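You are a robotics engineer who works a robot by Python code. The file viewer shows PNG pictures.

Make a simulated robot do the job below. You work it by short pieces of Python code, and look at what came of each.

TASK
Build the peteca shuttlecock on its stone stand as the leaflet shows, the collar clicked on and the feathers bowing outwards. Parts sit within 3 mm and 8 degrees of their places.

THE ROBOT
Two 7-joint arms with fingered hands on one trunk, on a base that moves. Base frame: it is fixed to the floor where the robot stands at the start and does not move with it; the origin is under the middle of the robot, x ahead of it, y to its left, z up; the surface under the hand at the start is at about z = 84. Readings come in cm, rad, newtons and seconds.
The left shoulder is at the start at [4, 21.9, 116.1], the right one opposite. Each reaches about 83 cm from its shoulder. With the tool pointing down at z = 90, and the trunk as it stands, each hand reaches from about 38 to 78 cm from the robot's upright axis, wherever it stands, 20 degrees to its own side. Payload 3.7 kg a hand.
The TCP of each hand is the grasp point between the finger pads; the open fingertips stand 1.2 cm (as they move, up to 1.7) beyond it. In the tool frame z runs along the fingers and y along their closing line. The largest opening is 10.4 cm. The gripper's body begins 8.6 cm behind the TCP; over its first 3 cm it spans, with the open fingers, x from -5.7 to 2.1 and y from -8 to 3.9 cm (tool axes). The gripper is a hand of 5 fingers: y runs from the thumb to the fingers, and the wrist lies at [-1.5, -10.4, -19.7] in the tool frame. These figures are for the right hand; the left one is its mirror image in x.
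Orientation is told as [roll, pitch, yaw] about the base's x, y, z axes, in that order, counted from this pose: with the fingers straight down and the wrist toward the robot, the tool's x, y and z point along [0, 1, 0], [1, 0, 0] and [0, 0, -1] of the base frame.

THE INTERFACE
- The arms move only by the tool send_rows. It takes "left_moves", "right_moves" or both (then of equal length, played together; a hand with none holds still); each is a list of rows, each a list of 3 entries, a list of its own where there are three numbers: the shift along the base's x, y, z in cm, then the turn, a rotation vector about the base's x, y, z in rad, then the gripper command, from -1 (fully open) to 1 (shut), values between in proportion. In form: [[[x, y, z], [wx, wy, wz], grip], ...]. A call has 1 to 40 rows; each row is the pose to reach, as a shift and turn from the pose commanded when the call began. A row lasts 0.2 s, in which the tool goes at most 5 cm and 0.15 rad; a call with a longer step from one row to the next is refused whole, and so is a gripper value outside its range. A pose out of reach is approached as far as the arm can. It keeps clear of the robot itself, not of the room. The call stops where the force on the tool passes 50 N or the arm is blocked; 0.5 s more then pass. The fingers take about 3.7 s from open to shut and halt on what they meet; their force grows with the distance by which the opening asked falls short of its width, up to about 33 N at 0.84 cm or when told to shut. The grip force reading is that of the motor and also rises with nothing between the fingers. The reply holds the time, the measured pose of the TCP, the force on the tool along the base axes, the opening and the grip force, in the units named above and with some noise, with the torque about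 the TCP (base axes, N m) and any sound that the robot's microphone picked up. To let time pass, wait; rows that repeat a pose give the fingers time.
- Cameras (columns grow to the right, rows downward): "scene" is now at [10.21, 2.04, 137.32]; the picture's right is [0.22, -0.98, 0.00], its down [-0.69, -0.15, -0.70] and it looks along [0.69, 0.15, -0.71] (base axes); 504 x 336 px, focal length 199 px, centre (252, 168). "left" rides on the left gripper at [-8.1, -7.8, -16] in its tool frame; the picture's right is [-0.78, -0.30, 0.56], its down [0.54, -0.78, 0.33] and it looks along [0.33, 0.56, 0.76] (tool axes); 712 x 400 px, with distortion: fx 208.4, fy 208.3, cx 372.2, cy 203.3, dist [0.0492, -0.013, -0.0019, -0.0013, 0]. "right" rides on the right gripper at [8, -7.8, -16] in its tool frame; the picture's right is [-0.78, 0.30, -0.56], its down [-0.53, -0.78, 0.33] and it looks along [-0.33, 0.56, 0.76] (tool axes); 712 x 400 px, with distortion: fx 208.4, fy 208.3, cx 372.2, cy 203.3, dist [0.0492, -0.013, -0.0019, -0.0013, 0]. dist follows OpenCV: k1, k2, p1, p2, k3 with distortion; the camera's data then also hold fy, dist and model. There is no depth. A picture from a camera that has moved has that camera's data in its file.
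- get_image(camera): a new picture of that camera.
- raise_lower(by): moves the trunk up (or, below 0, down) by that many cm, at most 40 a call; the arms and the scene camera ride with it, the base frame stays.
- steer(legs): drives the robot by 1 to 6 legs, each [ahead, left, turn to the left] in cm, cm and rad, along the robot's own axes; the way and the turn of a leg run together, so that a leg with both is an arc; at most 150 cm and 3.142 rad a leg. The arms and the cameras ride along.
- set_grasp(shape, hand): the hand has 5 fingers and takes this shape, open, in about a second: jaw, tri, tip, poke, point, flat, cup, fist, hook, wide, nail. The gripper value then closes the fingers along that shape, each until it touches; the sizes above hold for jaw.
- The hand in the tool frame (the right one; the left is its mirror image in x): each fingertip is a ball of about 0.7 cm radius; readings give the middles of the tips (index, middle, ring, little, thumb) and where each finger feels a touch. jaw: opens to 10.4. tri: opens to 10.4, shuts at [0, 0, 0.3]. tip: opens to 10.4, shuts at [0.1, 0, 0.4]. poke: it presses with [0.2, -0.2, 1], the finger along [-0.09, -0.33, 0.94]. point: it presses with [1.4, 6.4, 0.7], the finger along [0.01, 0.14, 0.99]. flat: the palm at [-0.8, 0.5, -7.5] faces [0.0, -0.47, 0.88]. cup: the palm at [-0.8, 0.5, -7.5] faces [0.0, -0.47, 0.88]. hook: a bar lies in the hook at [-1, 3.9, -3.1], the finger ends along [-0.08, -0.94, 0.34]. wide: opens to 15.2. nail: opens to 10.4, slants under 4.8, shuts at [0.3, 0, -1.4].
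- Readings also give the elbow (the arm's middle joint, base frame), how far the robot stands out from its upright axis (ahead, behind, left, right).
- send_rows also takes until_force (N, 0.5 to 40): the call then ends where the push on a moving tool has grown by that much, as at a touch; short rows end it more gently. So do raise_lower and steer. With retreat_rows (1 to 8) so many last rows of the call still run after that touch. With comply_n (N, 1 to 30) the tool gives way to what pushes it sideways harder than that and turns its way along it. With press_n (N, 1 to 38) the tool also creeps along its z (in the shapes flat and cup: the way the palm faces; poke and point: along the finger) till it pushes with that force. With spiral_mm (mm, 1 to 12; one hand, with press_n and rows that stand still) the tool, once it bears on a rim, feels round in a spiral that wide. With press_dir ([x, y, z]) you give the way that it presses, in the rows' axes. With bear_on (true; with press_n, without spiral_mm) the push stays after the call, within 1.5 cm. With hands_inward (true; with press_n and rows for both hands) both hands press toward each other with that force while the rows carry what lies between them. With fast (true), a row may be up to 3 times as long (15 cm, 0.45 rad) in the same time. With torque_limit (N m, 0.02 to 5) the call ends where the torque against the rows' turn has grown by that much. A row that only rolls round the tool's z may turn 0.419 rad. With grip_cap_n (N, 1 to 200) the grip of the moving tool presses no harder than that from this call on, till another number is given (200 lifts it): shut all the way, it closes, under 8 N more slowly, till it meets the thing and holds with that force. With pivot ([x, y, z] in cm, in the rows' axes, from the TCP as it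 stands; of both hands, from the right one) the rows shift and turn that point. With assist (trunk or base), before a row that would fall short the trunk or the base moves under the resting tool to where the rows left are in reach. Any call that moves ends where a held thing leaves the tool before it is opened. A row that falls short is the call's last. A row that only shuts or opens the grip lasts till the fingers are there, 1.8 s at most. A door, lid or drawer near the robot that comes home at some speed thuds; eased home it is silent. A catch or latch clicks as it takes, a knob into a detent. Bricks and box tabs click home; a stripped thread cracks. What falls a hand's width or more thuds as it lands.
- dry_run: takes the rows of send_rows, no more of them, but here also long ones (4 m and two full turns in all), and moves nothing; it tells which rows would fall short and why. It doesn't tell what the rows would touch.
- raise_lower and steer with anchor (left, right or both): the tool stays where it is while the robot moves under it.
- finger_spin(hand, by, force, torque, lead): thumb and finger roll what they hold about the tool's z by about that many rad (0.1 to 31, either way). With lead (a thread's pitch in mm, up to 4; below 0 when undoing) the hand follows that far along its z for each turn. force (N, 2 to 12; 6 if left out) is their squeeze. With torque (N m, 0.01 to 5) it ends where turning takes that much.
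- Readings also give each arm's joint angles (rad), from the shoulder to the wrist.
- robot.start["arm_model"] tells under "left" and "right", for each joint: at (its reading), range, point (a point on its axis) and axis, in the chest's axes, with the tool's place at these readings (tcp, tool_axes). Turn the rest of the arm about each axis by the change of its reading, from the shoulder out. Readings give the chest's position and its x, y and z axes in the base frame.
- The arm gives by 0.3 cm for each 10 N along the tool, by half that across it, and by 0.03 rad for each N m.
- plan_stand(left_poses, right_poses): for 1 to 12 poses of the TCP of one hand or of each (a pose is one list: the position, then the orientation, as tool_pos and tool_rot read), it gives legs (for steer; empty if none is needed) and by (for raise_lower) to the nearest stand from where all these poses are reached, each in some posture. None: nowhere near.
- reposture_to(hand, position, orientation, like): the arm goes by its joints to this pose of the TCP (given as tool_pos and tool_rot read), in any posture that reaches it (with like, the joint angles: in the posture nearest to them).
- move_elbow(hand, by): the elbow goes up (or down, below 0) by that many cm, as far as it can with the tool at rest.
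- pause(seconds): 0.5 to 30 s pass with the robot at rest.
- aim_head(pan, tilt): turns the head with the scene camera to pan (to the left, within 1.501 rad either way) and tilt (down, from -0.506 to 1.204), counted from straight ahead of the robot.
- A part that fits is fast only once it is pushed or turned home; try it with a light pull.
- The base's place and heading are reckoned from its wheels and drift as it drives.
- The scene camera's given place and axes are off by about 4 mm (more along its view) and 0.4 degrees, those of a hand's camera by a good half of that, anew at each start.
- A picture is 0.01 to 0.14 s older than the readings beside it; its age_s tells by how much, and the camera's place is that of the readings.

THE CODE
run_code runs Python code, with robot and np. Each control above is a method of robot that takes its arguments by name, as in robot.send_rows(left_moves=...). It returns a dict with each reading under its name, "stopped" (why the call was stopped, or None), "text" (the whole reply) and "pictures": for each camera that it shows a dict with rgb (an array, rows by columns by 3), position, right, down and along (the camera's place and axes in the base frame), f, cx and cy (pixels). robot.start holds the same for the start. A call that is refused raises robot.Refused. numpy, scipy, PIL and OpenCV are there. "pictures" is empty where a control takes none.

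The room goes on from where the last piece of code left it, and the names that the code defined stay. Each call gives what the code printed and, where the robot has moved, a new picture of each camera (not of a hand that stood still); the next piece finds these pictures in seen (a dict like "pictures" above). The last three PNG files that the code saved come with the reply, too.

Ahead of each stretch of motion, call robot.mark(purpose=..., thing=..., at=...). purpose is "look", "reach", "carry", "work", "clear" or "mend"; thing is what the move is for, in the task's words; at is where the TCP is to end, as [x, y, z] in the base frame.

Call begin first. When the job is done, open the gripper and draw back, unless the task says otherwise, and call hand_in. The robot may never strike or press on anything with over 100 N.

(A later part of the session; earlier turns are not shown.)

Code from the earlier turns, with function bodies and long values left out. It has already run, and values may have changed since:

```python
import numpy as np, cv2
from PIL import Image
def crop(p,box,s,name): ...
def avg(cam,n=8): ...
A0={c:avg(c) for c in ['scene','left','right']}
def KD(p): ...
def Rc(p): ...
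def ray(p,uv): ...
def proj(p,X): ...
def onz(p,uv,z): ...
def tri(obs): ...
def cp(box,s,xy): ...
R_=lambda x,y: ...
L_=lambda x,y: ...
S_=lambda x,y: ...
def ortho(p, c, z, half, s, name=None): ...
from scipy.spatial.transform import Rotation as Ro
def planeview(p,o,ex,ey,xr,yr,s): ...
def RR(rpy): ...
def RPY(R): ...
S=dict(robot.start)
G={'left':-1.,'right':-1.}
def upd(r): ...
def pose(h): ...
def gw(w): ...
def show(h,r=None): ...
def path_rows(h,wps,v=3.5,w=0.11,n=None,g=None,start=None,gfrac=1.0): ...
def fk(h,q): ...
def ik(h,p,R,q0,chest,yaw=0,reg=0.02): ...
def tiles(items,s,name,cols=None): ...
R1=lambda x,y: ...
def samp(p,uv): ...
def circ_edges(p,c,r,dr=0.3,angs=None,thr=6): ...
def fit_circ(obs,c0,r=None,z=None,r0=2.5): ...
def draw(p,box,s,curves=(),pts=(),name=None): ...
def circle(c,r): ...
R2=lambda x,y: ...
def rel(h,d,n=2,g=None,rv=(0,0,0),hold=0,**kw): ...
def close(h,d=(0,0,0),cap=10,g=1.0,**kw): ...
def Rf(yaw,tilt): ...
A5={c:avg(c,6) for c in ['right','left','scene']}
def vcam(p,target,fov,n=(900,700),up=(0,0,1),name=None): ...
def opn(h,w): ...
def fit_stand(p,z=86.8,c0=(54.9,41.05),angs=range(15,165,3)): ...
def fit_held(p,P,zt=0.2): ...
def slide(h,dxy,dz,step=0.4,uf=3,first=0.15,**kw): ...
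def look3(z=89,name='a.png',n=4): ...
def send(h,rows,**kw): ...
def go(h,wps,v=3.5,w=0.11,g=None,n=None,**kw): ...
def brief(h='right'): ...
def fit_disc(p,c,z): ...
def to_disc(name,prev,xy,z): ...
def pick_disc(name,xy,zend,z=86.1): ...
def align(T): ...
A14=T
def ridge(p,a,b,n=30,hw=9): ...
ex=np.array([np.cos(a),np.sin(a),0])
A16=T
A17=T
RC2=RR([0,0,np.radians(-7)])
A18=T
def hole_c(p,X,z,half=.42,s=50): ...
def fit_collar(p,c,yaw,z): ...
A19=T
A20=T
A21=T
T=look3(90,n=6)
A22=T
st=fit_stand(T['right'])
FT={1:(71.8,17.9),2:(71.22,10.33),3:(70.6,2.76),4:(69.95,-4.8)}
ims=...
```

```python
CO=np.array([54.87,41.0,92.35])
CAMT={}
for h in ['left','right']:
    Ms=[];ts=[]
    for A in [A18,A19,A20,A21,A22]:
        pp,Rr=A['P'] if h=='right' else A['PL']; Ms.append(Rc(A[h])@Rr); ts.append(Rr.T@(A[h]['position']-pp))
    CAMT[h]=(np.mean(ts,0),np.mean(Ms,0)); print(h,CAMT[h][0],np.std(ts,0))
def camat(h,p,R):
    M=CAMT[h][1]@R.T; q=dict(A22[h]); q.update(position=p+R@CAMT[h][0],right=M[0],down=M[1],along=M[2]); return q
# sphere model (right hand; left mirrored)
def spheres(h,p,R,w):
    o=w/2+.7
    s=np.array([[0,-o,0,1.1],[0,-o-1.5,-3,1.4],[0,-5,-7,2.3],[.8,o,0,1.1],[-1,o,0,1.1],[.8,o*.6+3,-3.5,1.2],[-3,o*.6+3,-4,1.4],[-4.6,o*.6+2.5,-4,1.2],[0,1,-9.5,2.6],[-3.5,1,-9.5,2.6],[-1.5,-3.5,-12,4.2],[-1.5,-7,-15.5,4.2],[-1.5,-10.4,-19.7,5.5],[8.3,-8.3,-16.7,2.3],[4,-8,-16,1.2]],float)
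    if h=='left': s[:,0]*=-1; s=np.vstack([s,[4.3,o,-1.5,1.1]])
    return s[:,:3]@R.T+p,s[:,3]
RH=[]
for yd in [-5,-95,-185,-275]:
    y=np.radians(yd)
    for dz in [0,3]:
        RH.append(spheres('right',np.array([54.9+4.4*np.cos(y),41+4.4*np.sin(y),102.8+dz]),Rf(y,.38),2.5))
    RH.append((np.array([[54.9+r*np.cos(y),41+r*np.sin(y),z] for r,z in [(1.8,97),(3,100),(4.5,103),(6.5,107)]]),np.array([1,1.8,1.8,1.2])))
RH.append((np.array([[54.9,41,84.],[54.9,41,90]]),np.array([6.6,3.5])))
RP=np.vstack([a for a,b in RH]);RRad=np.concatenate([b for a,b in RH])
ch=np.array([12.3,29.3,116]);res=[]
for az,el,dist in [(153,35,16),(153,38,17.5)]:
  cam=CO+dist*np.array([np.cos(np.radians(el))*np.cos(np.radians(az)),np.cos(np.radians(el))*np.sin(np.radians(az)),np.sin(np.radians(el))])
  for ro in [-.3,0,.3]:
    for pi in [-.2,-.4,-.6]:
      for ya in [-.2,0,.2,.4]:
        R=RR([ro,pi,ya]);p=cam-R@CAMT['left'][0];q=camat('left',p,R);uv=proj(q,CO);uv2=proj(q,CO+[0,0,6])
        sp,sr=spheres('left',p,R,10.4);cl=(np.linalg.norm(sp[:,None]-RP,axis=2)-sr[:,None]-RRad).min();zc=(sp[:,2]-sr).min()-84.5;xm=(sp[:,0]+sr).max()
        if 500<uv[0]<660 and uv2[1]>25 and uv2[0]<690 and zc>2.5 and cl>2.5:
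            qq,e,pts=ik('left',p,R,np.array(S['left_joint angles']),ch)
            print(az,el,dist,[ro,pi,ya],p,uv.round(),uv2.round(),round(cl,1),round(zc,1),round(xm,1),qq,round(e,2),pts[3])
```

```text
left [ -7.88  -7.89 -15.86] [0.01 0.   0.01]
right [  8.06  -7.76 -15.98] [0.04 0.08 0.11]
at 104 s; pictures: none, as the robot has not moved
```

```python
res=[]
for az,el,dist in [(153,35,16),(153,38,17.5),(153,32,18),(153,35,19.5),(148,35,18),(110,35,18),(153,28,17)]:
  cam=CO+dist*np.array([np.cos(np.radians(el))*np.cos(np.radians(az)),np.cos(np.radians(el))*np.sin(np.radians(az)),np.sin(np.radians(el))]);rs=[]
  for ro in [-.6,-.3,0,.3,.6]:
    for pi in [-.2,-.4,-.6,-.8,-1]:
      for ya in [-.4,-.2,0,.2,.4,.6]:
        R=RR([ro,pi,ya]);p=cam-R@CAMT['left'][0];q=camat('left',p,R);uv=proj(q,CO);uv2=proj(q,CO+[0,0,5])
        sp,sr=spheres('left',p,R,10.4);Dm=(np.linalg.norm(sp[:,None]-RP,axis=2)-sr[:,None]-RRad);cl=Dm.min();zc=(sp[:,2]-sr).min()-84.5;xm=(sp[:,0]+sr).max()
        if 480<uv[0]<670 and uv[1]<225 and uv2[1]>15 and uv2[0]<705 and zc>2: rs.append((round(cl,1),[ro,pi,ya],p,uv.round(),uv2.round(),round(zc,1),round(xm,1),np.unravel_index(Dm.argmin(),Dm.shape)))
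  rs.sort(key=lambda x:-x[0]); print(az,el,dist,cam,len(rs))
  for r_ in rs[:5]:
        qq,e,pts=ik('left',r_[2],RR(r_[1]),np.array(S['left_joint angles']),ch); print('  ',*r_[:-1],[int(i) for i in r_[-1]],qq,round(e,2),pts[3])
```

```text
153 35 16 [ 43.19  46.95 101.53] 14
   1.0 [-0.3, -0.6, 0] [59.57 49.79 91.55] [501. 216.] [484. 143.] 2.6 65.7 [13, 74] [-0.09  0.41  0.01  2.27  0.43 -0.85  0.31] 0.0 [15.55 63.7  86.99]
   0.9 [-0.3, -0.6, 0.2] [58.68 52.99 91.55] [556. 211.] [547. 125.] 2.6 64.6 [13, 74] [-0.15  0.3   0.06  2.34  0.19 -0.9   0.41] 0.0 [13.7  60.57 85.91]
   0.9 [0, -0.6, 0] [58.66 54.83 92.89] [585. 166.] [551.  80.] 4.0 64.6 [13, 74] [-0.07  0.66 -0.11  2.37  0.05 -1.    0.65] 0.0 [16.28 70.41 90.97]
   0.8 [-0.3, -0.6, 0.4] [57.17 55.94 91.55] [631. 210.] [635. 104.] 2.6 62.9 [13, 74] [-0.2   0.27  0.05  2.4  -0.08 -0.96  0.61] 0.0 [12.02 59.64 85.81]
   0.8 [0, -0.4, -0.2] [57.93 52.   89.99] [494. 145.] [461.  73.] 2.1 64.6 [13, 74] [ 0.08  0.86 -0.27  2.31  0.37 -1.02  0.61] 0.0 [19.67 74.72 95.28]
153 38 17.5 [ 42.58  47.26 103.12] 17
   0.7 [-0.3, -0.4, 0] [56.66 50.1  90.09] [481. 188.] [472. 123.] 2.2 63.3 [13, 74] [-0.07  0.59 -0.05  2.33  0.46 -1.03  0.54] 0.0 [16.26 68.69 89.72]
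   0.7 [0, -0.6, 0] [58.05 55.14 94.49] [591. 181.] [561. 105.] 5.6 64.0 [13, 74] [-0.06  0.71 -0.1   2.42  0.09 -1.05  0.67] 0.0 [16.62 71.67 91.99]
   0.6 [-0.3, -0.4, 0.2] [55.81 52.84 90.09] [528. 183.] [530. 109.] 2.2 62.3 [13, 74] [-0.12  0.73 -0.12  2.4   0.2  -1.07  0.92] 0.0 [15.33 72.03 92.32]
   0.6 [0, -0.4, -0.2] [57.32 52.31 91.59] [500. 157.] [471.  95.] 3.7 64.0 [8, 107] [ 0.09  0.92 -0.26  2.35  0.4  -1.04  0.66] 0.0 [19.88 75.95 96.81]
   0.6 [0, -0.4, 0] [56.02 55.14 91.59] [551. 137.] [530.  60.] 3.7 62.6 [13, 74] [ 0.01  0.89 -0.21  2.42  0.23 -1.19  0.81] 0.0 [18.4  75.44 95.95]
153 32 18 [ 41.27  47.93 101.89] 15
   2.5 [-0.3, -0.6, 0.2] [56.76 53.97 91.91] [554. 196.] [546. 119.] 3.0 62.7 [13, 74] [-0.21  0.3   0.13  2.39  0.25 -0.9   0.38] 0.0 [11.7  60.7  86.18]
   2.5 [0, -0.6, 0] [56.74 55.81 93.25] [579. 151.] [548.  75.] 4.3 62.7 [13, 74] [-0.17  0.5   0.06  2.43  0.16 -1.01  0.4 ] 0.0 [13.57 66.26 88.36]
   2.4 [-0.3, -0.6, 0.4] [55.25 56.92 91.91] [632. 192.] [636.  96.] 3.0 61.0 [13, 74] [-0.26  0.21  0.14  2.45  0.01 -0.94  0.51] 0.0 [10.04 58.05 85.73]
   2.4 [0, -0.4, 0] [54.71 55.81 90.35] [543. 108.] [520.  25.] 2.5 61.2 [13, 74] [-0.1   0.92 -0.17  2.43  0.19 -1.13  0.83] 0.0 [16.21 75.98 96.49]
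   2.4 [0, -0.6, 0.2] [54.86 58.72 93.25] [666. 125.] [642.  24.] 4.3 60.9 [13, 74] [-0.13  1.02 -0.27  2.46 -0.21 -1.17  1.21] 0.78 [15.86 77.72 98.94]
153 35 19.5 [ 40.64  48.25 103.53] 18
   2.8 [-0.6, -0.4, 0.4] [54.58 51.48 90.45] [507. 218.] [523. 156.] 2.6 60.8 [13, 74] [-0.27  0.28  0.13  2.42  0.31 -0.96  0.64] 0.0 [ 9.95 59.95 86.26]
   2.8 [-0.3, -0.6, 0.2] [56.13 54.29 93.56] [556. 211.] [548. 143.] 4.6 62.0 [13, 74] [-0.21  0.34  0.14  2.44  0.27 -0.96  0.42] 0.0 [12.02 61.95 86.57]
   2.7 [-0.3, -0.4, 0.2] [53.87 53.83 90.5 ] [528. 169.] [530. 100.] 2.6 60.4 [13, 74] [-0.22  0.71 -0.01  2.45  0.24 -1.06  0.86] 0.0 [12.75 71.65 92.21]
   2.7 [0, -0.6, 0] [56.1  56.13 94.9 ] [585. 166.] [558.  98.] 6.0 62.1 [13, 74] [-0.13  0.4   0.14  2.46  0.25 -1.09  0.25] 0.29 [14.25 63.54 86.98]
   2.6 [-0.3, -0.6, 0.4] [54.62 57.25 93.56] [631. 210.] [635. 126.] 4.6 60.4 [13, 74] [-0.13 -0.18  0.37  2.46  0.25 -1.04 -0.05] 0.98 [13.87 46.05 84.8 ]
148 35 18 [ 42.37  48.81 102.67] 13
   1.9 [0.3, -0.6, -0.2] [58.27 58.05 96.54] [655. 102.] [595.  25.] 7.6 64.2 [13, 75] [-0.05  0.73 -0.03  2.43  0.11 -1.08  0.42] 0.0 [17.04 72.05 92.34]
   1.8 [-0.3, -0.6, 0.2] [57.86 54.85 92.7 ] [586. 210.] [582. 129.] 3.8 63.7 [13, 75] [-0.17  0.35  0.14  2.37  0.28 -0.92  0.4 ] 0.0 [13.17 62.03 86.46]
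   1.8 [0, -0.4, -0.2] [57.1  53.86 91.14] [515. 135.] [489.  67.] 3.2 63.8 [13, 75] [-0.    0.88 -0.14  2.33  0.45 -1.01  0.55] 0.0 [18.12 75.28 95.72]
   1.8 [0, -0.6, 0] [57.83 56.69 94.04] [619. 157.] [591.  73.] 5.1 63.8 [13, 75] [-0.12  0.56  0.06  2.4   0.19 -1.02  0.44] 0.0 [14.91 67.95 89.27]
   1.7 [0, -0.4, 0] [55.81 56.69 91.14] [576. 113.] [559.  24.] 3.2 62.3 [13, 75] [-0.06  0.95 -0.16  2.4   0.25 -1.12  0.83] 0.0 [17.07 76.64 97.38]
110 35 18 [ 49.83  54.86 102.67] 5
   4.0 [-0.3, -0.8, 0] [67.86 57.69 96.15] [521. 221.] [404. 194.] 6.3 73.3 [13, 107] [ 0.1   0.5   0.12  1.97  0.8  -0.62 -0.01] 0.0 [20.97 66.44 88.77]
   3.8 [-0.3, -0.6, -0.4] [66.02 51.09 92.7 ] [610. 209.] [610. 123.] 3.8 73.3 [8, 109] [ 0.26  0.74 -0.16  1.83  1.33 -0.71 -0.26] 0.0 [24.04 72.25 93.86]
   3.8 [0.3, -0.4, -0.4] [65.88 61.33 93.93] [503. 123.] [-894. 1451.] 6.0 72.4 [13, 107] [ 0.28  0.92 -0.2   2.02  0.62 -0.93  0.14] 0.0 [23.44 76.07 98.02]
   3.6 [0.3, -0.2, -0.4] [64.05 62.1  91.67] [640. -20.] [-1004.  2040.] 4.9 71.4 [13, 107] [ 0.36  0.94 -0.27  2.    0.69 -1.12  0.09] 0.0 [24.74 76.35 99.01]
   2.8 [0.3, -0.2, 0.6] [51.41 70.74 91.67] [580. 164.] [  2. 326.] 4.9 58.4 [13, 107] [ 0.18  0.99 -0.23  2.31  0.18 -1.88  0.97] 0.0 [21.24 77.34 99.1 ]
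153 28 17 [ 41.5   47.81 100.33] 14
   3.1 [0, -0.6, 0] [56.96 55.69 91.69] [571. 131.] [538.  47.] 2.8 62.9 [13, 74] [-0.19  0.45  0.05  2.4   0.14 -0.95  0.36] 0.0 [12.78 64.99 87.78]
   3.0 [-0.3, -0.8, 0.2] [58.61 54.18 93.81] [585. 219.] [561. 134.] 4.0 63.8 [8, 107] [-0.22  0.16  0.17  2.34  0.31 -0.66  0.14] 0.0 [11.28 56.54 85.2 ]
   2.8 [0.6, -0.2, 0] [50.94 63.27 93.43] [ 584. -151.] [398.  83.] 6.7 58.1 [13, 74] [ 0.79  1.18 -1.09  2.46  0.21 -1.78  0.92] 1.21 [ 26.49  79.71 107.32]
   2.6 [0.3, -0.2, 0.2] [49.14 61.83 89.33] [ 652. -125.] [312. 323.] 2.6 56.4 [13, 74] [ 0.51  1.22 -0.88  2.46  0.25 -1.65  1.2 ] 1.28 [ 23.32  80.24 106.01]
   2.4 [0, -0.8, 0] [58.37 55.69 94.94] [615. 176.] [568.  94.] 5.1 63.6 [8, 107] [-0.2   0.26  0.14  2.39  0.17 -0.75  0.15] 0.0 [12.08 59.54 85.78]
at 104 s; pictures: none, as the robot has not moved
```

```python
robot.mark(purpose='reach',thing='first yellow feather',at=[75.5,17.7,97.1])
upd(robot.steer(legs=[[3,-0.4,0]])); print(S['stopped'],S['robot x, y, heading'],S['chest position'])
CMD={h:pose(h) for h in ['left','right']}
def send2(L,Rw,**kw):
    old=dict(CMD); r=upd(robot.send_rows(left_moves=L,right_moves=Rw,**kw))
    for h,rows in [('left',L),('right',Rw)]:
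        G[h]=rows[-1][2]; pm,Rm=pose(h); p=old[h][0]+rows[-1][0]; R=Ro.from_rotvec(rows[-1][1]).as_matrix()@old[h][1]
        CMD[h]=(p+.25*(pm-p),R) if r['stopped'] is None else (pm,Rm)
    return r
RF=Rf(-.075,.44)
Rw=path_rows('right',[((65,30,101),Rf(-.1,.25)),((75.6,23,100.4),RF),((76.6,20.3,99.8),RF),((76.65,17.7,99.7),RF)],v=2.6,start=CMD['right'],g=gw(3.4))
L=path_rows('left',[((54,62,101),RR([0,-.4,0])),((57.3,55.8,92.8),RR([0,-.6,0]))],v=2.6,start=CMD['left'],n=len(Rw))
d=robot.dry_run(left_moves=L,right_moves=Rw);print(len(Rw),d['text'])
if d['text'].startswith('every row'):
    send2(L,Rw); show('right'); show('left')
T={c:avg(c,6) for c in ['right','left','scene']};T['P']=pose('right');T['PL']=pose('left');A23=T
Image.fromarray(np.hstack([vcam(T['right'],(75,17.7,96),50,(700,700),up=(1,0,0))['rgb'],vcam(T['left'],CO,24,(700,700))['rgb']])).save('a.png')
```

```text
None [11.81, 29.18, 0.002] [12.37, 29.26, 115.72]
14 every row is in reach
left fingertips at the last pose, as now bent (base frame): [[62.2, 55.0, 95.9], [62.3, 56.7, 95.9], [62.2, 58.4, 96.3], [60.8, 59.9, 97.7], [52.5, 55.6, 89.4]]
right fingertips at the last pose, as now bent (base frame): [[79.2, 18.3, 98.1], [79.2, 16.5, 98.0], [78.1, 15.0, 105.0], [78.2, 13.9, 105.7], [73.7, 17.8, 100.7]]
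stopped None | t 109.7
   right tool_pos [76.61, 17.66, 99.54]
   right tool_rot [-0.001, 0.436, -0.077]
   right ft_force [0.7, 1.1, 0.0]
   right torque [-0.01, -0.02, -0.01]
   right width 3.42
   right grasp_force 0.0
   right fingertips [[0.9, 2.39, 0.42], [-0.76, 2.46, 0.44], [-2.46, -0.66, -5.5], [-3.68, -0.89, -6.15], [-0.07, -2.5, 0.29]]
   right joint angles [1.639, 0.089, -1.415, 0.501, -1.778, 1.522, -2.658]
stopped None | t 109.7
   left tool_pos [57.17, 55.61, 92.9]
   left tool_rot [0.003, -0.601, -0.001]
   left ft_force [0.3, 0.6, 0.6]
   left torque [-0.03, -0.04, -0.02]
   left width 10.37
   left grasp_force 0.1
   left fingertips [[-0.6, 5.81, 0.26], [1.14, 5.88, 0.39], [2.75, 5.97, -0.04], [4.28, 5.77, -1.85], [-0.02, -5.89, 0.24]]
   left joint angles [-0.145, 0.595, -0.01, 2.421, 0.105, -0.998, 0.529]
at 110 s; pictures: scene, right, left, a.png
```

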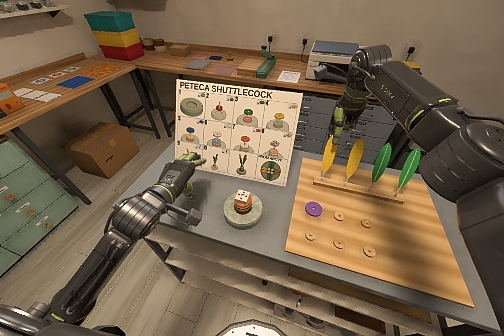

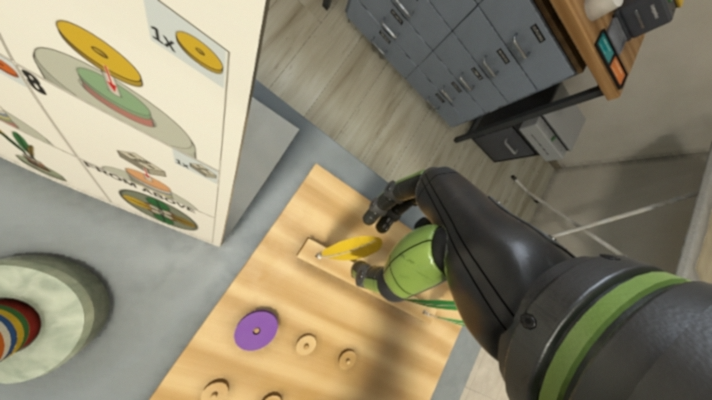

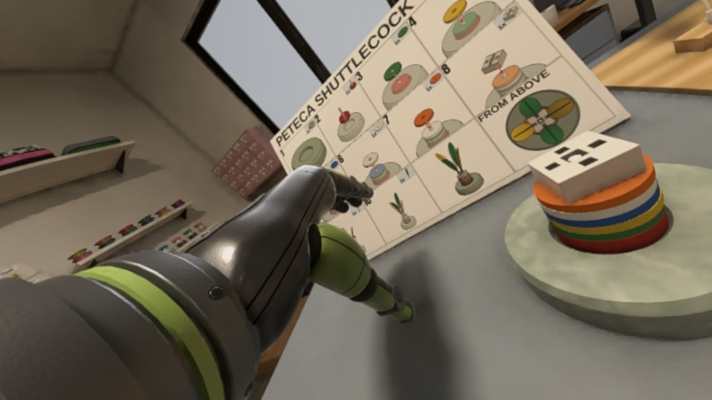

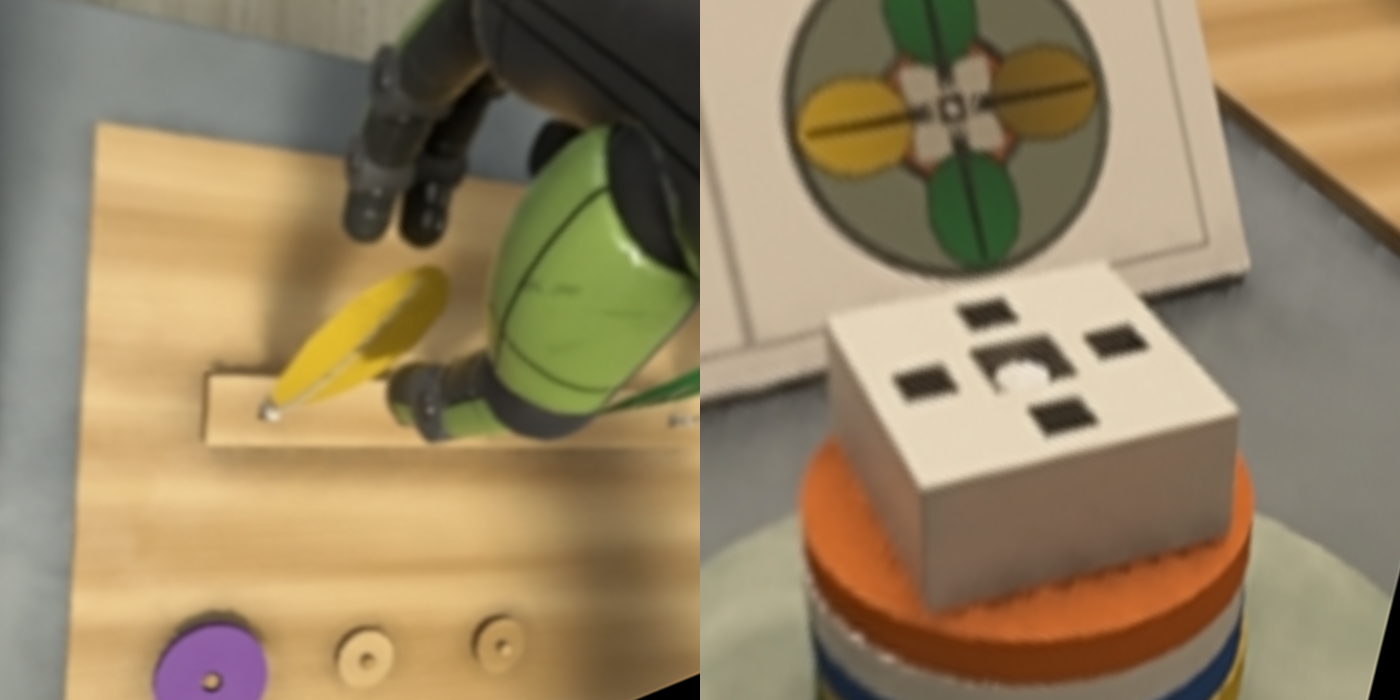

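```python
PROF=np.array([(0.05,0),(0.48,1.66),(1.02,3.57),(1.83,5.7),(3.14,8.7),(4.22,10.8),(5.52,13.2),(5.83,13.7)])
v=vcam(T['right'],(75,17.7,96),50,(700,700),up=(1,0,0))
ft=onz(v,(272,414),87.35); re=onz(v,(419,283),100.55); print(ft,re,re-ft)
pp,Rr=T['P']; print(Rr.T@(ft-pp),Rr.T@(re-pp))
v=vcam(T['right'],(74.8,17.7,95),22,(1000,800),up=(1,0,0))
e=(re-ft)*[1,1,0];e/=np.linalg.norm(e)
cl=ft+PROF[:,:1]*e+PROF[:,1:]*[0,0,1]
draw(v,(0,0,1000,800),1,pts=list(cl),name='a.png')
draw(T['scene'],(300,105,380,190),9,pts=list(cl),name='b.png')
print(fit_collar(T['left'],CO+[0,.2,0],-.08,92.35))
```

```text
[71.61 17.93 87.35] [ 77.02  17.55 100.55] [ 5.41 -0.38 13.2 ]
[-0.1   0.61 13.17] [-0.08 -0.05 -1.09]
(array([54.78, 41.36]), np.float64(-4.4), np.float64(1.073), array([[55.84, 41.28],
       [54.87, 42.43],
       [53.7 , 41.45],
       [54.7 , 40.29]]))
at 110 s; pictures: a.png, b.png
```

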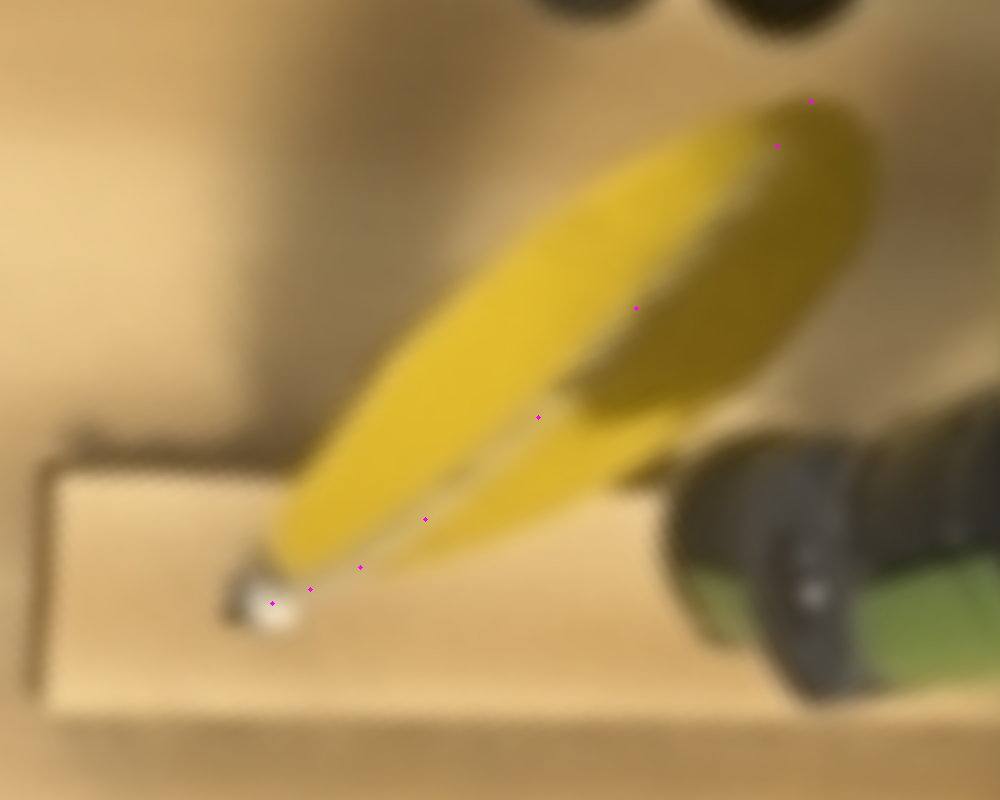

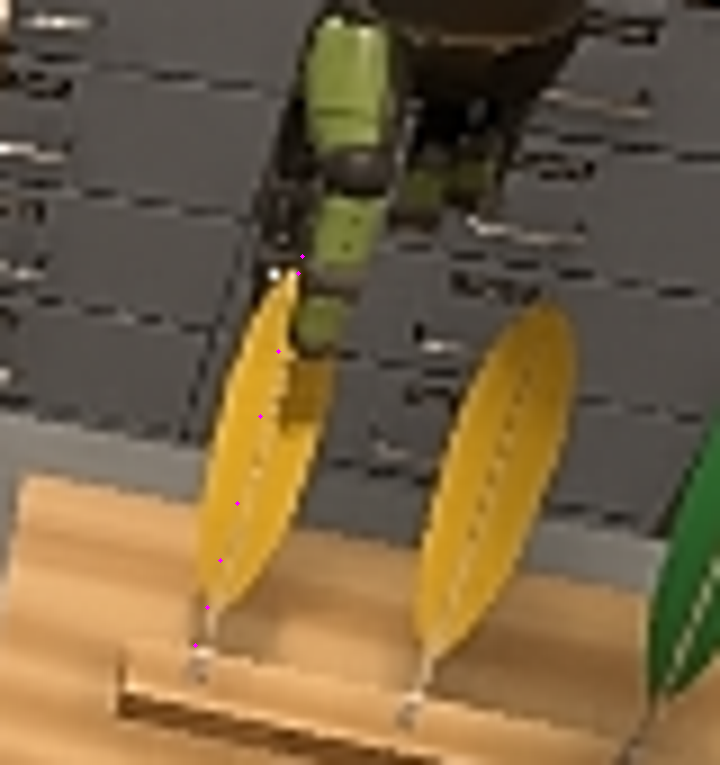

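```python
RF=Rf(-.075,.46)
def grasp_pt(ft,re,w=9.3):
    e=(re-ft)*[1,1,0]; u=np.interp(w,PROF[:,1],PROF[:,0]); e0=np.array([np.cos(-.075),np.sin(-.075),0])
    return ft+u*e0+(e-5.52*e0)*w/13.2+[0,0,w]-.35*RF[:,2]
gp=grasp_pt(ft,re);print(gp)
go('right',[(gp,RF)],v=1.2,g=gw(1.6)); brief()
T={c:avg(c,5) for c in ['right']};T['P']=pose('right');A24=T
close('right',cap=6); show('right')
T={c:avg(c,5) for c in ['right','scene']};T['P']=pose('right');A25=T
Image.fromarray(np.hstack([vcam(A['right'],(74.8,17.7,96),34,(700,600),up=(1,0,0))['rgb'] for A in [A24,A25]])).save('a.png')
```

```text
[75.14 17.69 96.96]
None 111.2 [75.12, 17.66, 96.92] [0.0, 0.451, -0.074] F [0.3, 0.4, 0.3] w 1.68 []
stopped None | t 112.3
   right tool_pos [75.12, 17.7, 96.95]
   right tool_rot [0.0, 0.454, -0.075]
   right ft_force [-0.3, 0.2, -0.1]
   right torque [0.0, 0.02, 0.01]
   right width 0.02
   right grasp_force 6.0
   right fingertips [[0.84, 0.73, 0.36], [-0.86, 0.57, 0.38], [-2.51, -0.79, -5.55], [-3.52, -0.88, -6.32], [0.0, -0.74, 0.26]]
   right joint angles [1.585, 0.176, -1.424, 0.691, -1.784, 1.513, -2.557]
  >> left_mean force: [-0.1, -0.11, -0.12]
  >> right_mean force: [0.2, 0.22, 0.25]
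  >> right_touch: [[0.85, 0.14, 0.43], [-0.85, 0.18, 0.4], -, -, [0.01, -0.12, 0.26]]
at 112 s; pictures: scene, right, a.png
```

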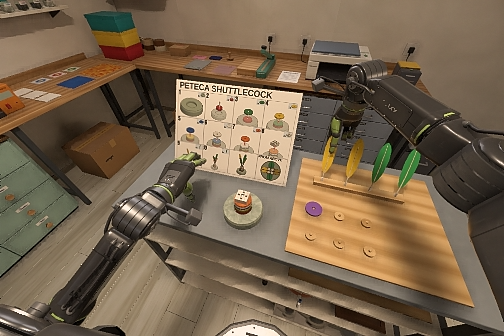

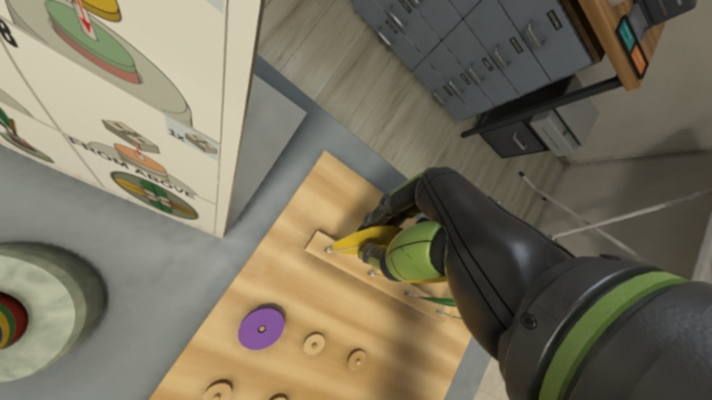

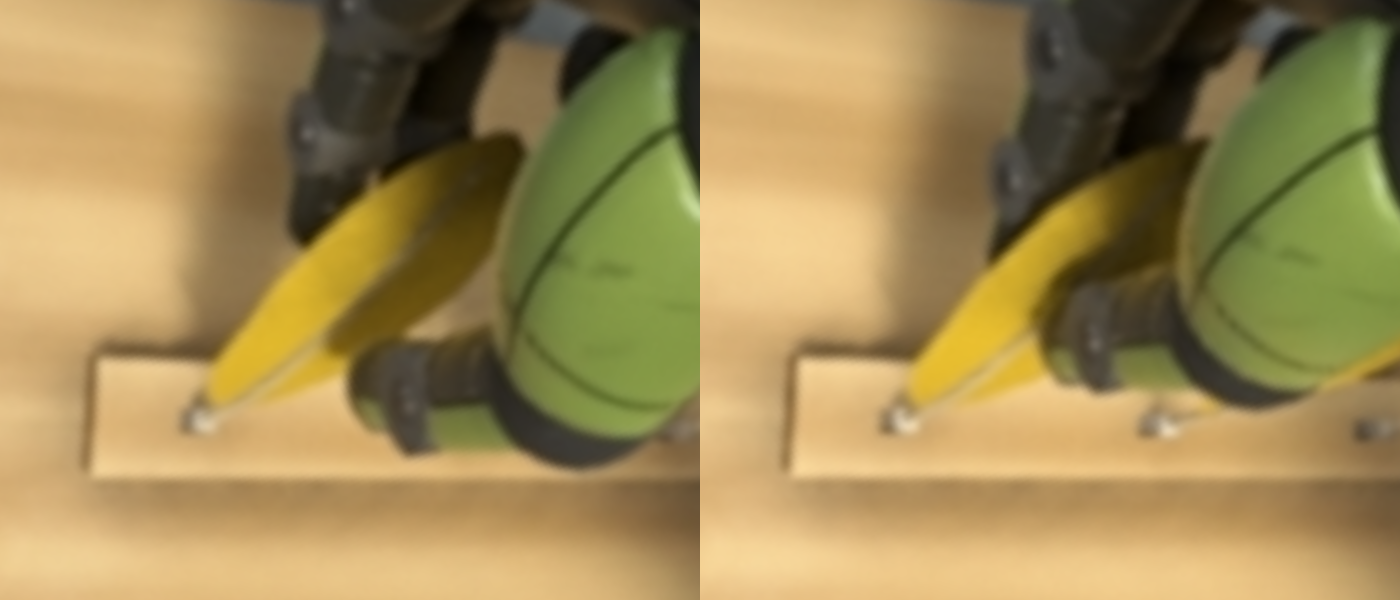

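```python
robot.mark(purpose='carry',thing='first yellow feather',at=[54.5,37,103])
rel('right',(0.12,0,2.4),n=4); show('right')
T={c:avg(c,6) for c in ['right','scene','left']};T['P']=pose('right');A26=T
Image.fromarray(np.hstack([vcam(T['right'],(74.8,17.7,98),34,(600,600),up=(1,0,0))['rgb'],vcam(T['scene'],(73,17.8,93),14,(400,600))['rgb'],vcam(T['left'],(71.6,18,88),10,(400,600))['rgb']])).save('a.png')
tiles([(A25['right'],(315,225,375,275)),(A26['right'],(315,225,375,275))],12,'b.png')
```

```text
stopped None | t 113.6
   right tool_pos [75.25, 17.71, 99.35]
   right tool_rot [0.0, 0.454, -0.073]
   right ft_force [0.6, -0.1, -0.5]
   right torque [0.01, -0.01, 0.0]
   right width 0.02
   right grasp_force 5.7
   right fingertips [[0.83, 0.72, 0.41], [-0.83, 0.55, 0.34], [-2.53, -0.68, -6.48], [-3.73, -0.64, -6.98], [0.0, -0.74, 0.26]]
   right joint angles [1.627, 0.155, -1.417, 0.648, -1.77, 1.548, -2.581]
  >> right_touch: [[0.84, 0.19, 0.35], [-0.79, 0.07, 0.38], -, -, [0.03, -0.11, 0.26]]
at 114 s; pictures: scene, right, a.png, b.png
```

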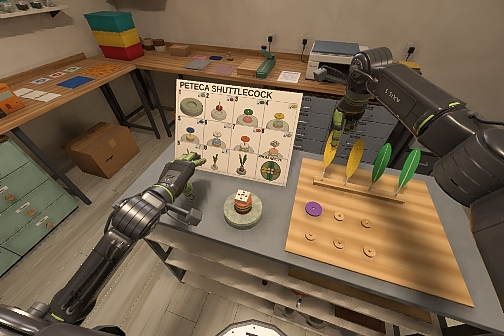

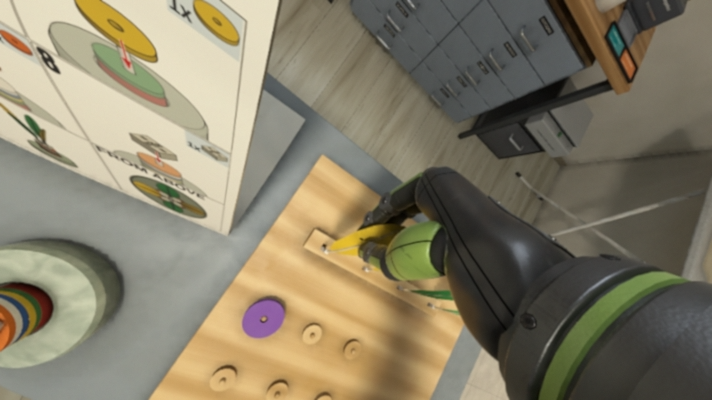

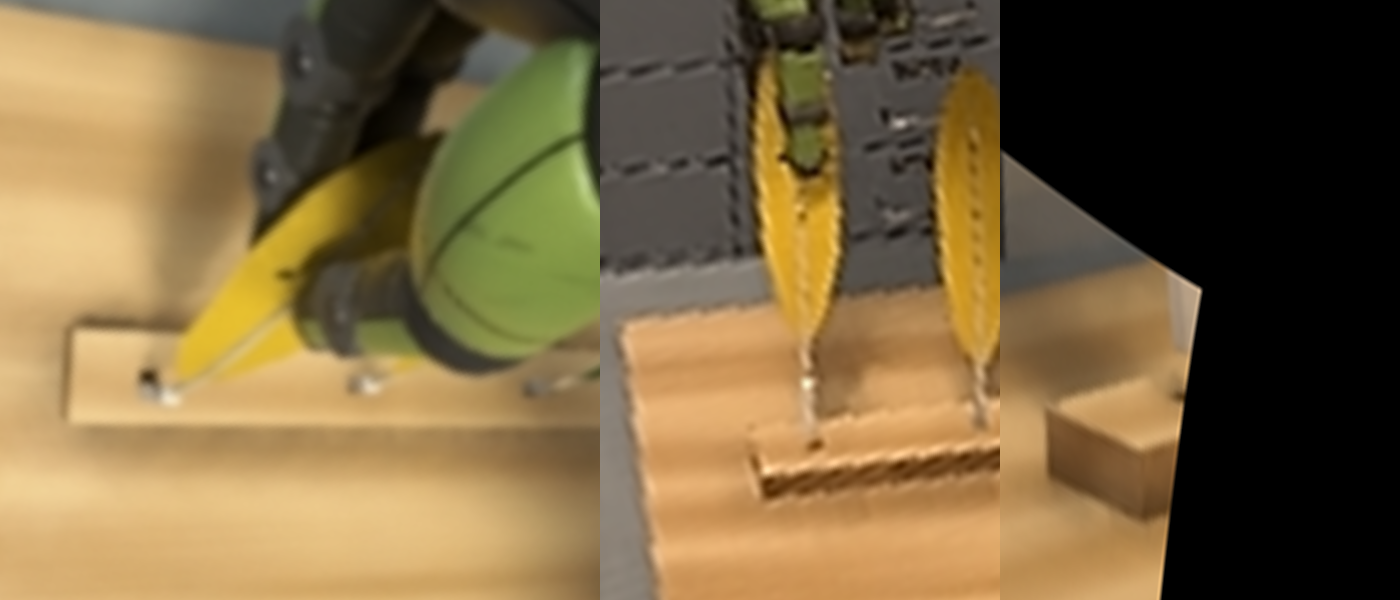

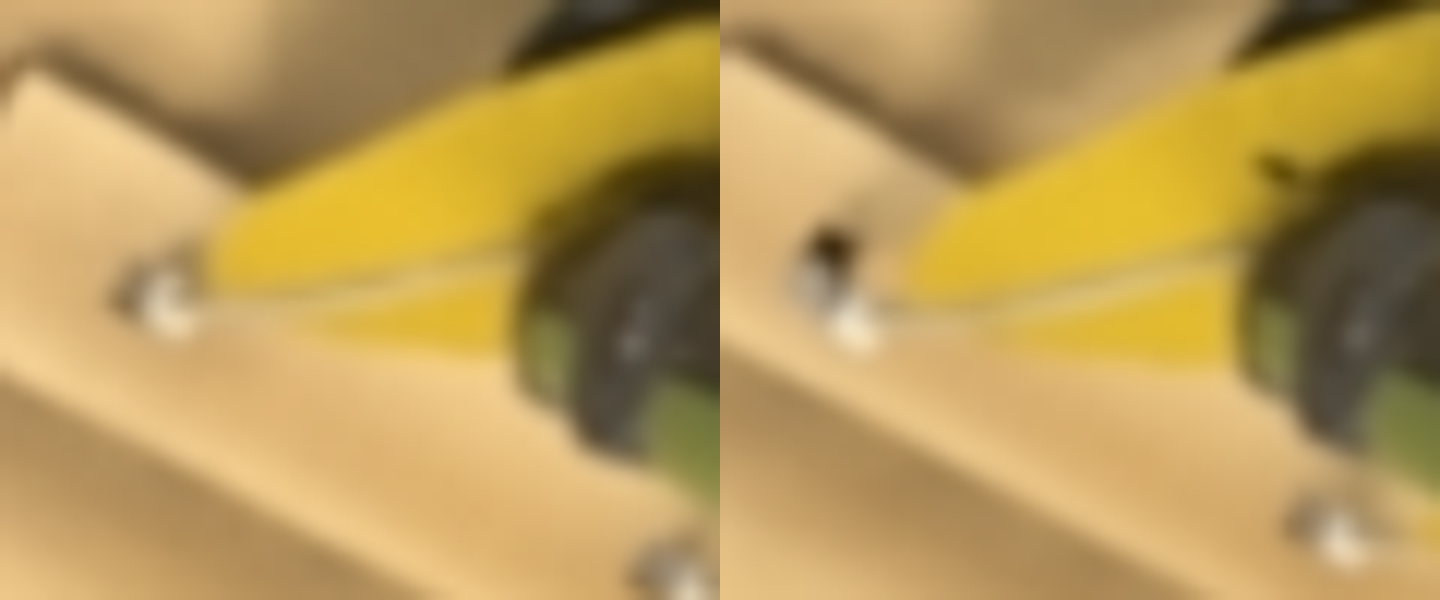

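```python
def tool_pt(p,P,uv,dist):
    o=P[1].T@(p['position']-P[0]); d=P[1].T@ray(p,uv); b=o@d; t=-b+np.sqrt(b*b-o@o+dist**2); return o+t*d
FD=np.linalg.norm(ft-A25['P'][0]); FTt=tool_pt(T['right'],T['P'],(325.7,251.8),FD); print(FD,FTt)
TILT=.34; FBt=FTt+2.45*np.array([0,np.sin(TILT),np.cos(TILT)])
CY=np.radians(-4.6)
def hole(k,c=CO): return np.array(c)+1.08*np.array([np.cos(CY+k*np.pi/2),np.sin(CY+k*np.pi/2),0])
Rg=Rf(CY-np.pi/2,TILT); tg=hole(-1)+[0,0,1.1]-Rg@FBt; print(tg)
pp=CMD['right'][0]
rows=path_rows('right',[(pp+[-3,1,2.5],Rf(-.22,.42)),(tg+[2,-2.5,2.2],Rf(CY-1.45,TILT)),(tg,Rg)],v=2.8,w=.12,start=CMD['right'])
d=robot.dry_run(right_moves=rows);print(len(rows),d['text'])
if d['text'].startswith('every row'): send('right',rows); show('right')
def lookf(n=6,name='a.png'):
    T={c:avg(c,n) for c in ['right','left','scene']};T['P']=pose('right');T['PL']=pose('left')
    T['vl']=vcam(T['left'],CO+[-.1,.35,1.3],24,(700,700));T['vr']=vcam(T['right'],CO,11,(350,350),up=(1,0,0));T['vs']=vcam(T['scene'],CO+[-.3,0,1.5],8,(350,350))
    Image.fromarray(np.hstack([T['vl']['rgb'],np.vstack([T['vr']['rgb'],T['vs']['rgb']])])).save(name); return T
T=lookf();A27=T
```

```text
10.225573212571955 [ 0.33  0.81 10.19]
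[ 54.24  37.32 105.77]
16 every row is in reach
right fingertips at the last pose, as now bent (base frame): [[55.0, 36.7, 105.2], [53.4, 36.9, 105.2], [51.6, 35.9, 112.1], [50.4, 35.8, 112.6], [54.3, 38.0, 105.8]]
stopped None | t 117.3
   right tool_pos [54.16, 37.33, 105.79]
   right tool_rot [-0.001, 0.339, -1.652]
   right ft_force [-0.6, -0.6, -0.5]
   right torque [0.0, 0.02, -0.01]
   right width 0.02
   right grasp_force 6.0
   right fingertips [[0.83, 0.72, 0.41], [-0.91, 0.61, 0.35], [-2.43, -0.54, -6.5], [-3.73, -0.63, -7.06], [0.0, -0.74, 0.26]]
   right joint angles [1.981, -0.094, -1.688, 1.297, -1.176, 1.84, -0.134]
  >> right_touch: [[0.91, 0.22, 0.42], [-0.91, 0.14, 0.44], -, -, [-0.19, -0.09, 0.33]]
at 117 s; pictures: scene, right, a.png
```

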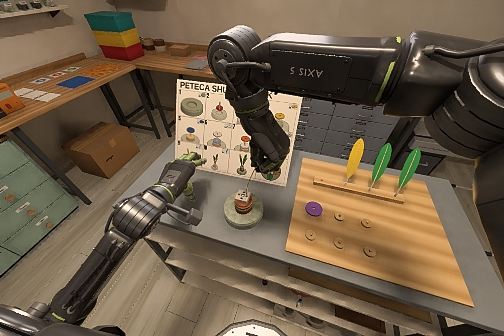

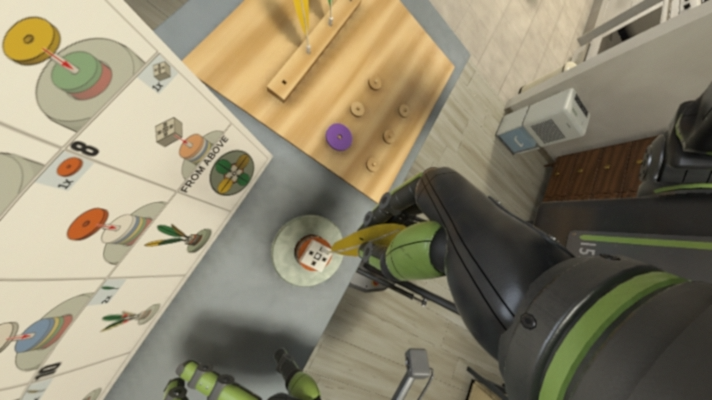

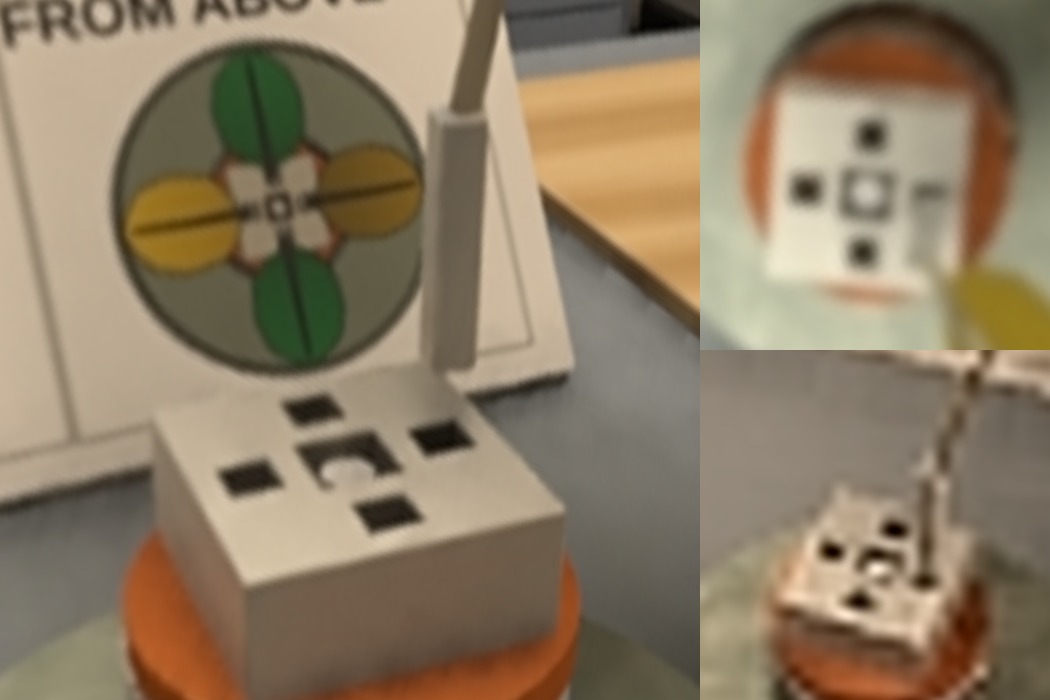

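```python
def reg(p,ks,guess=(0,0)):
    """shift the camera so that the visible sockets ks fall on the collar model"""
    off=np.array(guess,float)
    for it in range(2):
        H=np.array([hole_c(p,hole(k)[:2]+off,CO[2])-hole(k)[:2] for k in ks]); off=H.mean(0)
    q=dict(p); q['position']=p['position']-np.r_[off,0]; return q,off,H-off
pl,ol,e1=reg(T['left'],[0,1,2,3],(-.09,.36)); pr,orr,e2=reg(T['right'],[0,1,2],(-.3,.15)); ps,os_,e3=reg(T['scene'],[0,1,2],(-.4,0))
print(ol,e1.ravel(),orr,e2.ravel(),os_,e3.ravel())
vl=vcam(pl,hole(-1)+[0,0,1.9],15,(500,900));vl=vcam(pl,hole(-1)+[0,0,1.9],8.5,(500,900)); vr=vcam(pr,hole(-1)+[0,0,3],5.5,(500,900),up=(1,0,0)); vs=vcam(ps,hole(-1)+[0,0,1.9],4,(500,900))
pp,Rr=T['P'];X=pp+Rr@FTt-np.r_[orr,0];print(X-hole(-1))
Image.fromarray(np.hstack([draw(v,(0,0,500,900),1,pts=[X,hole(-1)]) for v in [vl,vr,vs]])).save('a.png')
tiles([(A26['right'],(305,225,365,275)),(A27['right'],(305,225,365,275))],12,'b.png')
```

```text
[-0.06  0.35] [-0.02  0.01 -0.   -0.01 -0.01  0.01  0.04 -0.01] [-0.37  0.13] [-0.    0.01 -0.01  0.01  0.01 -0.01] [-0.24 -0.04] [ 0.01 -0.01 -0.02  0.02  0.   -0.02]
[ 0.28 -0.13  3.56]
at 117 s; pictures: a.png, b.png
```

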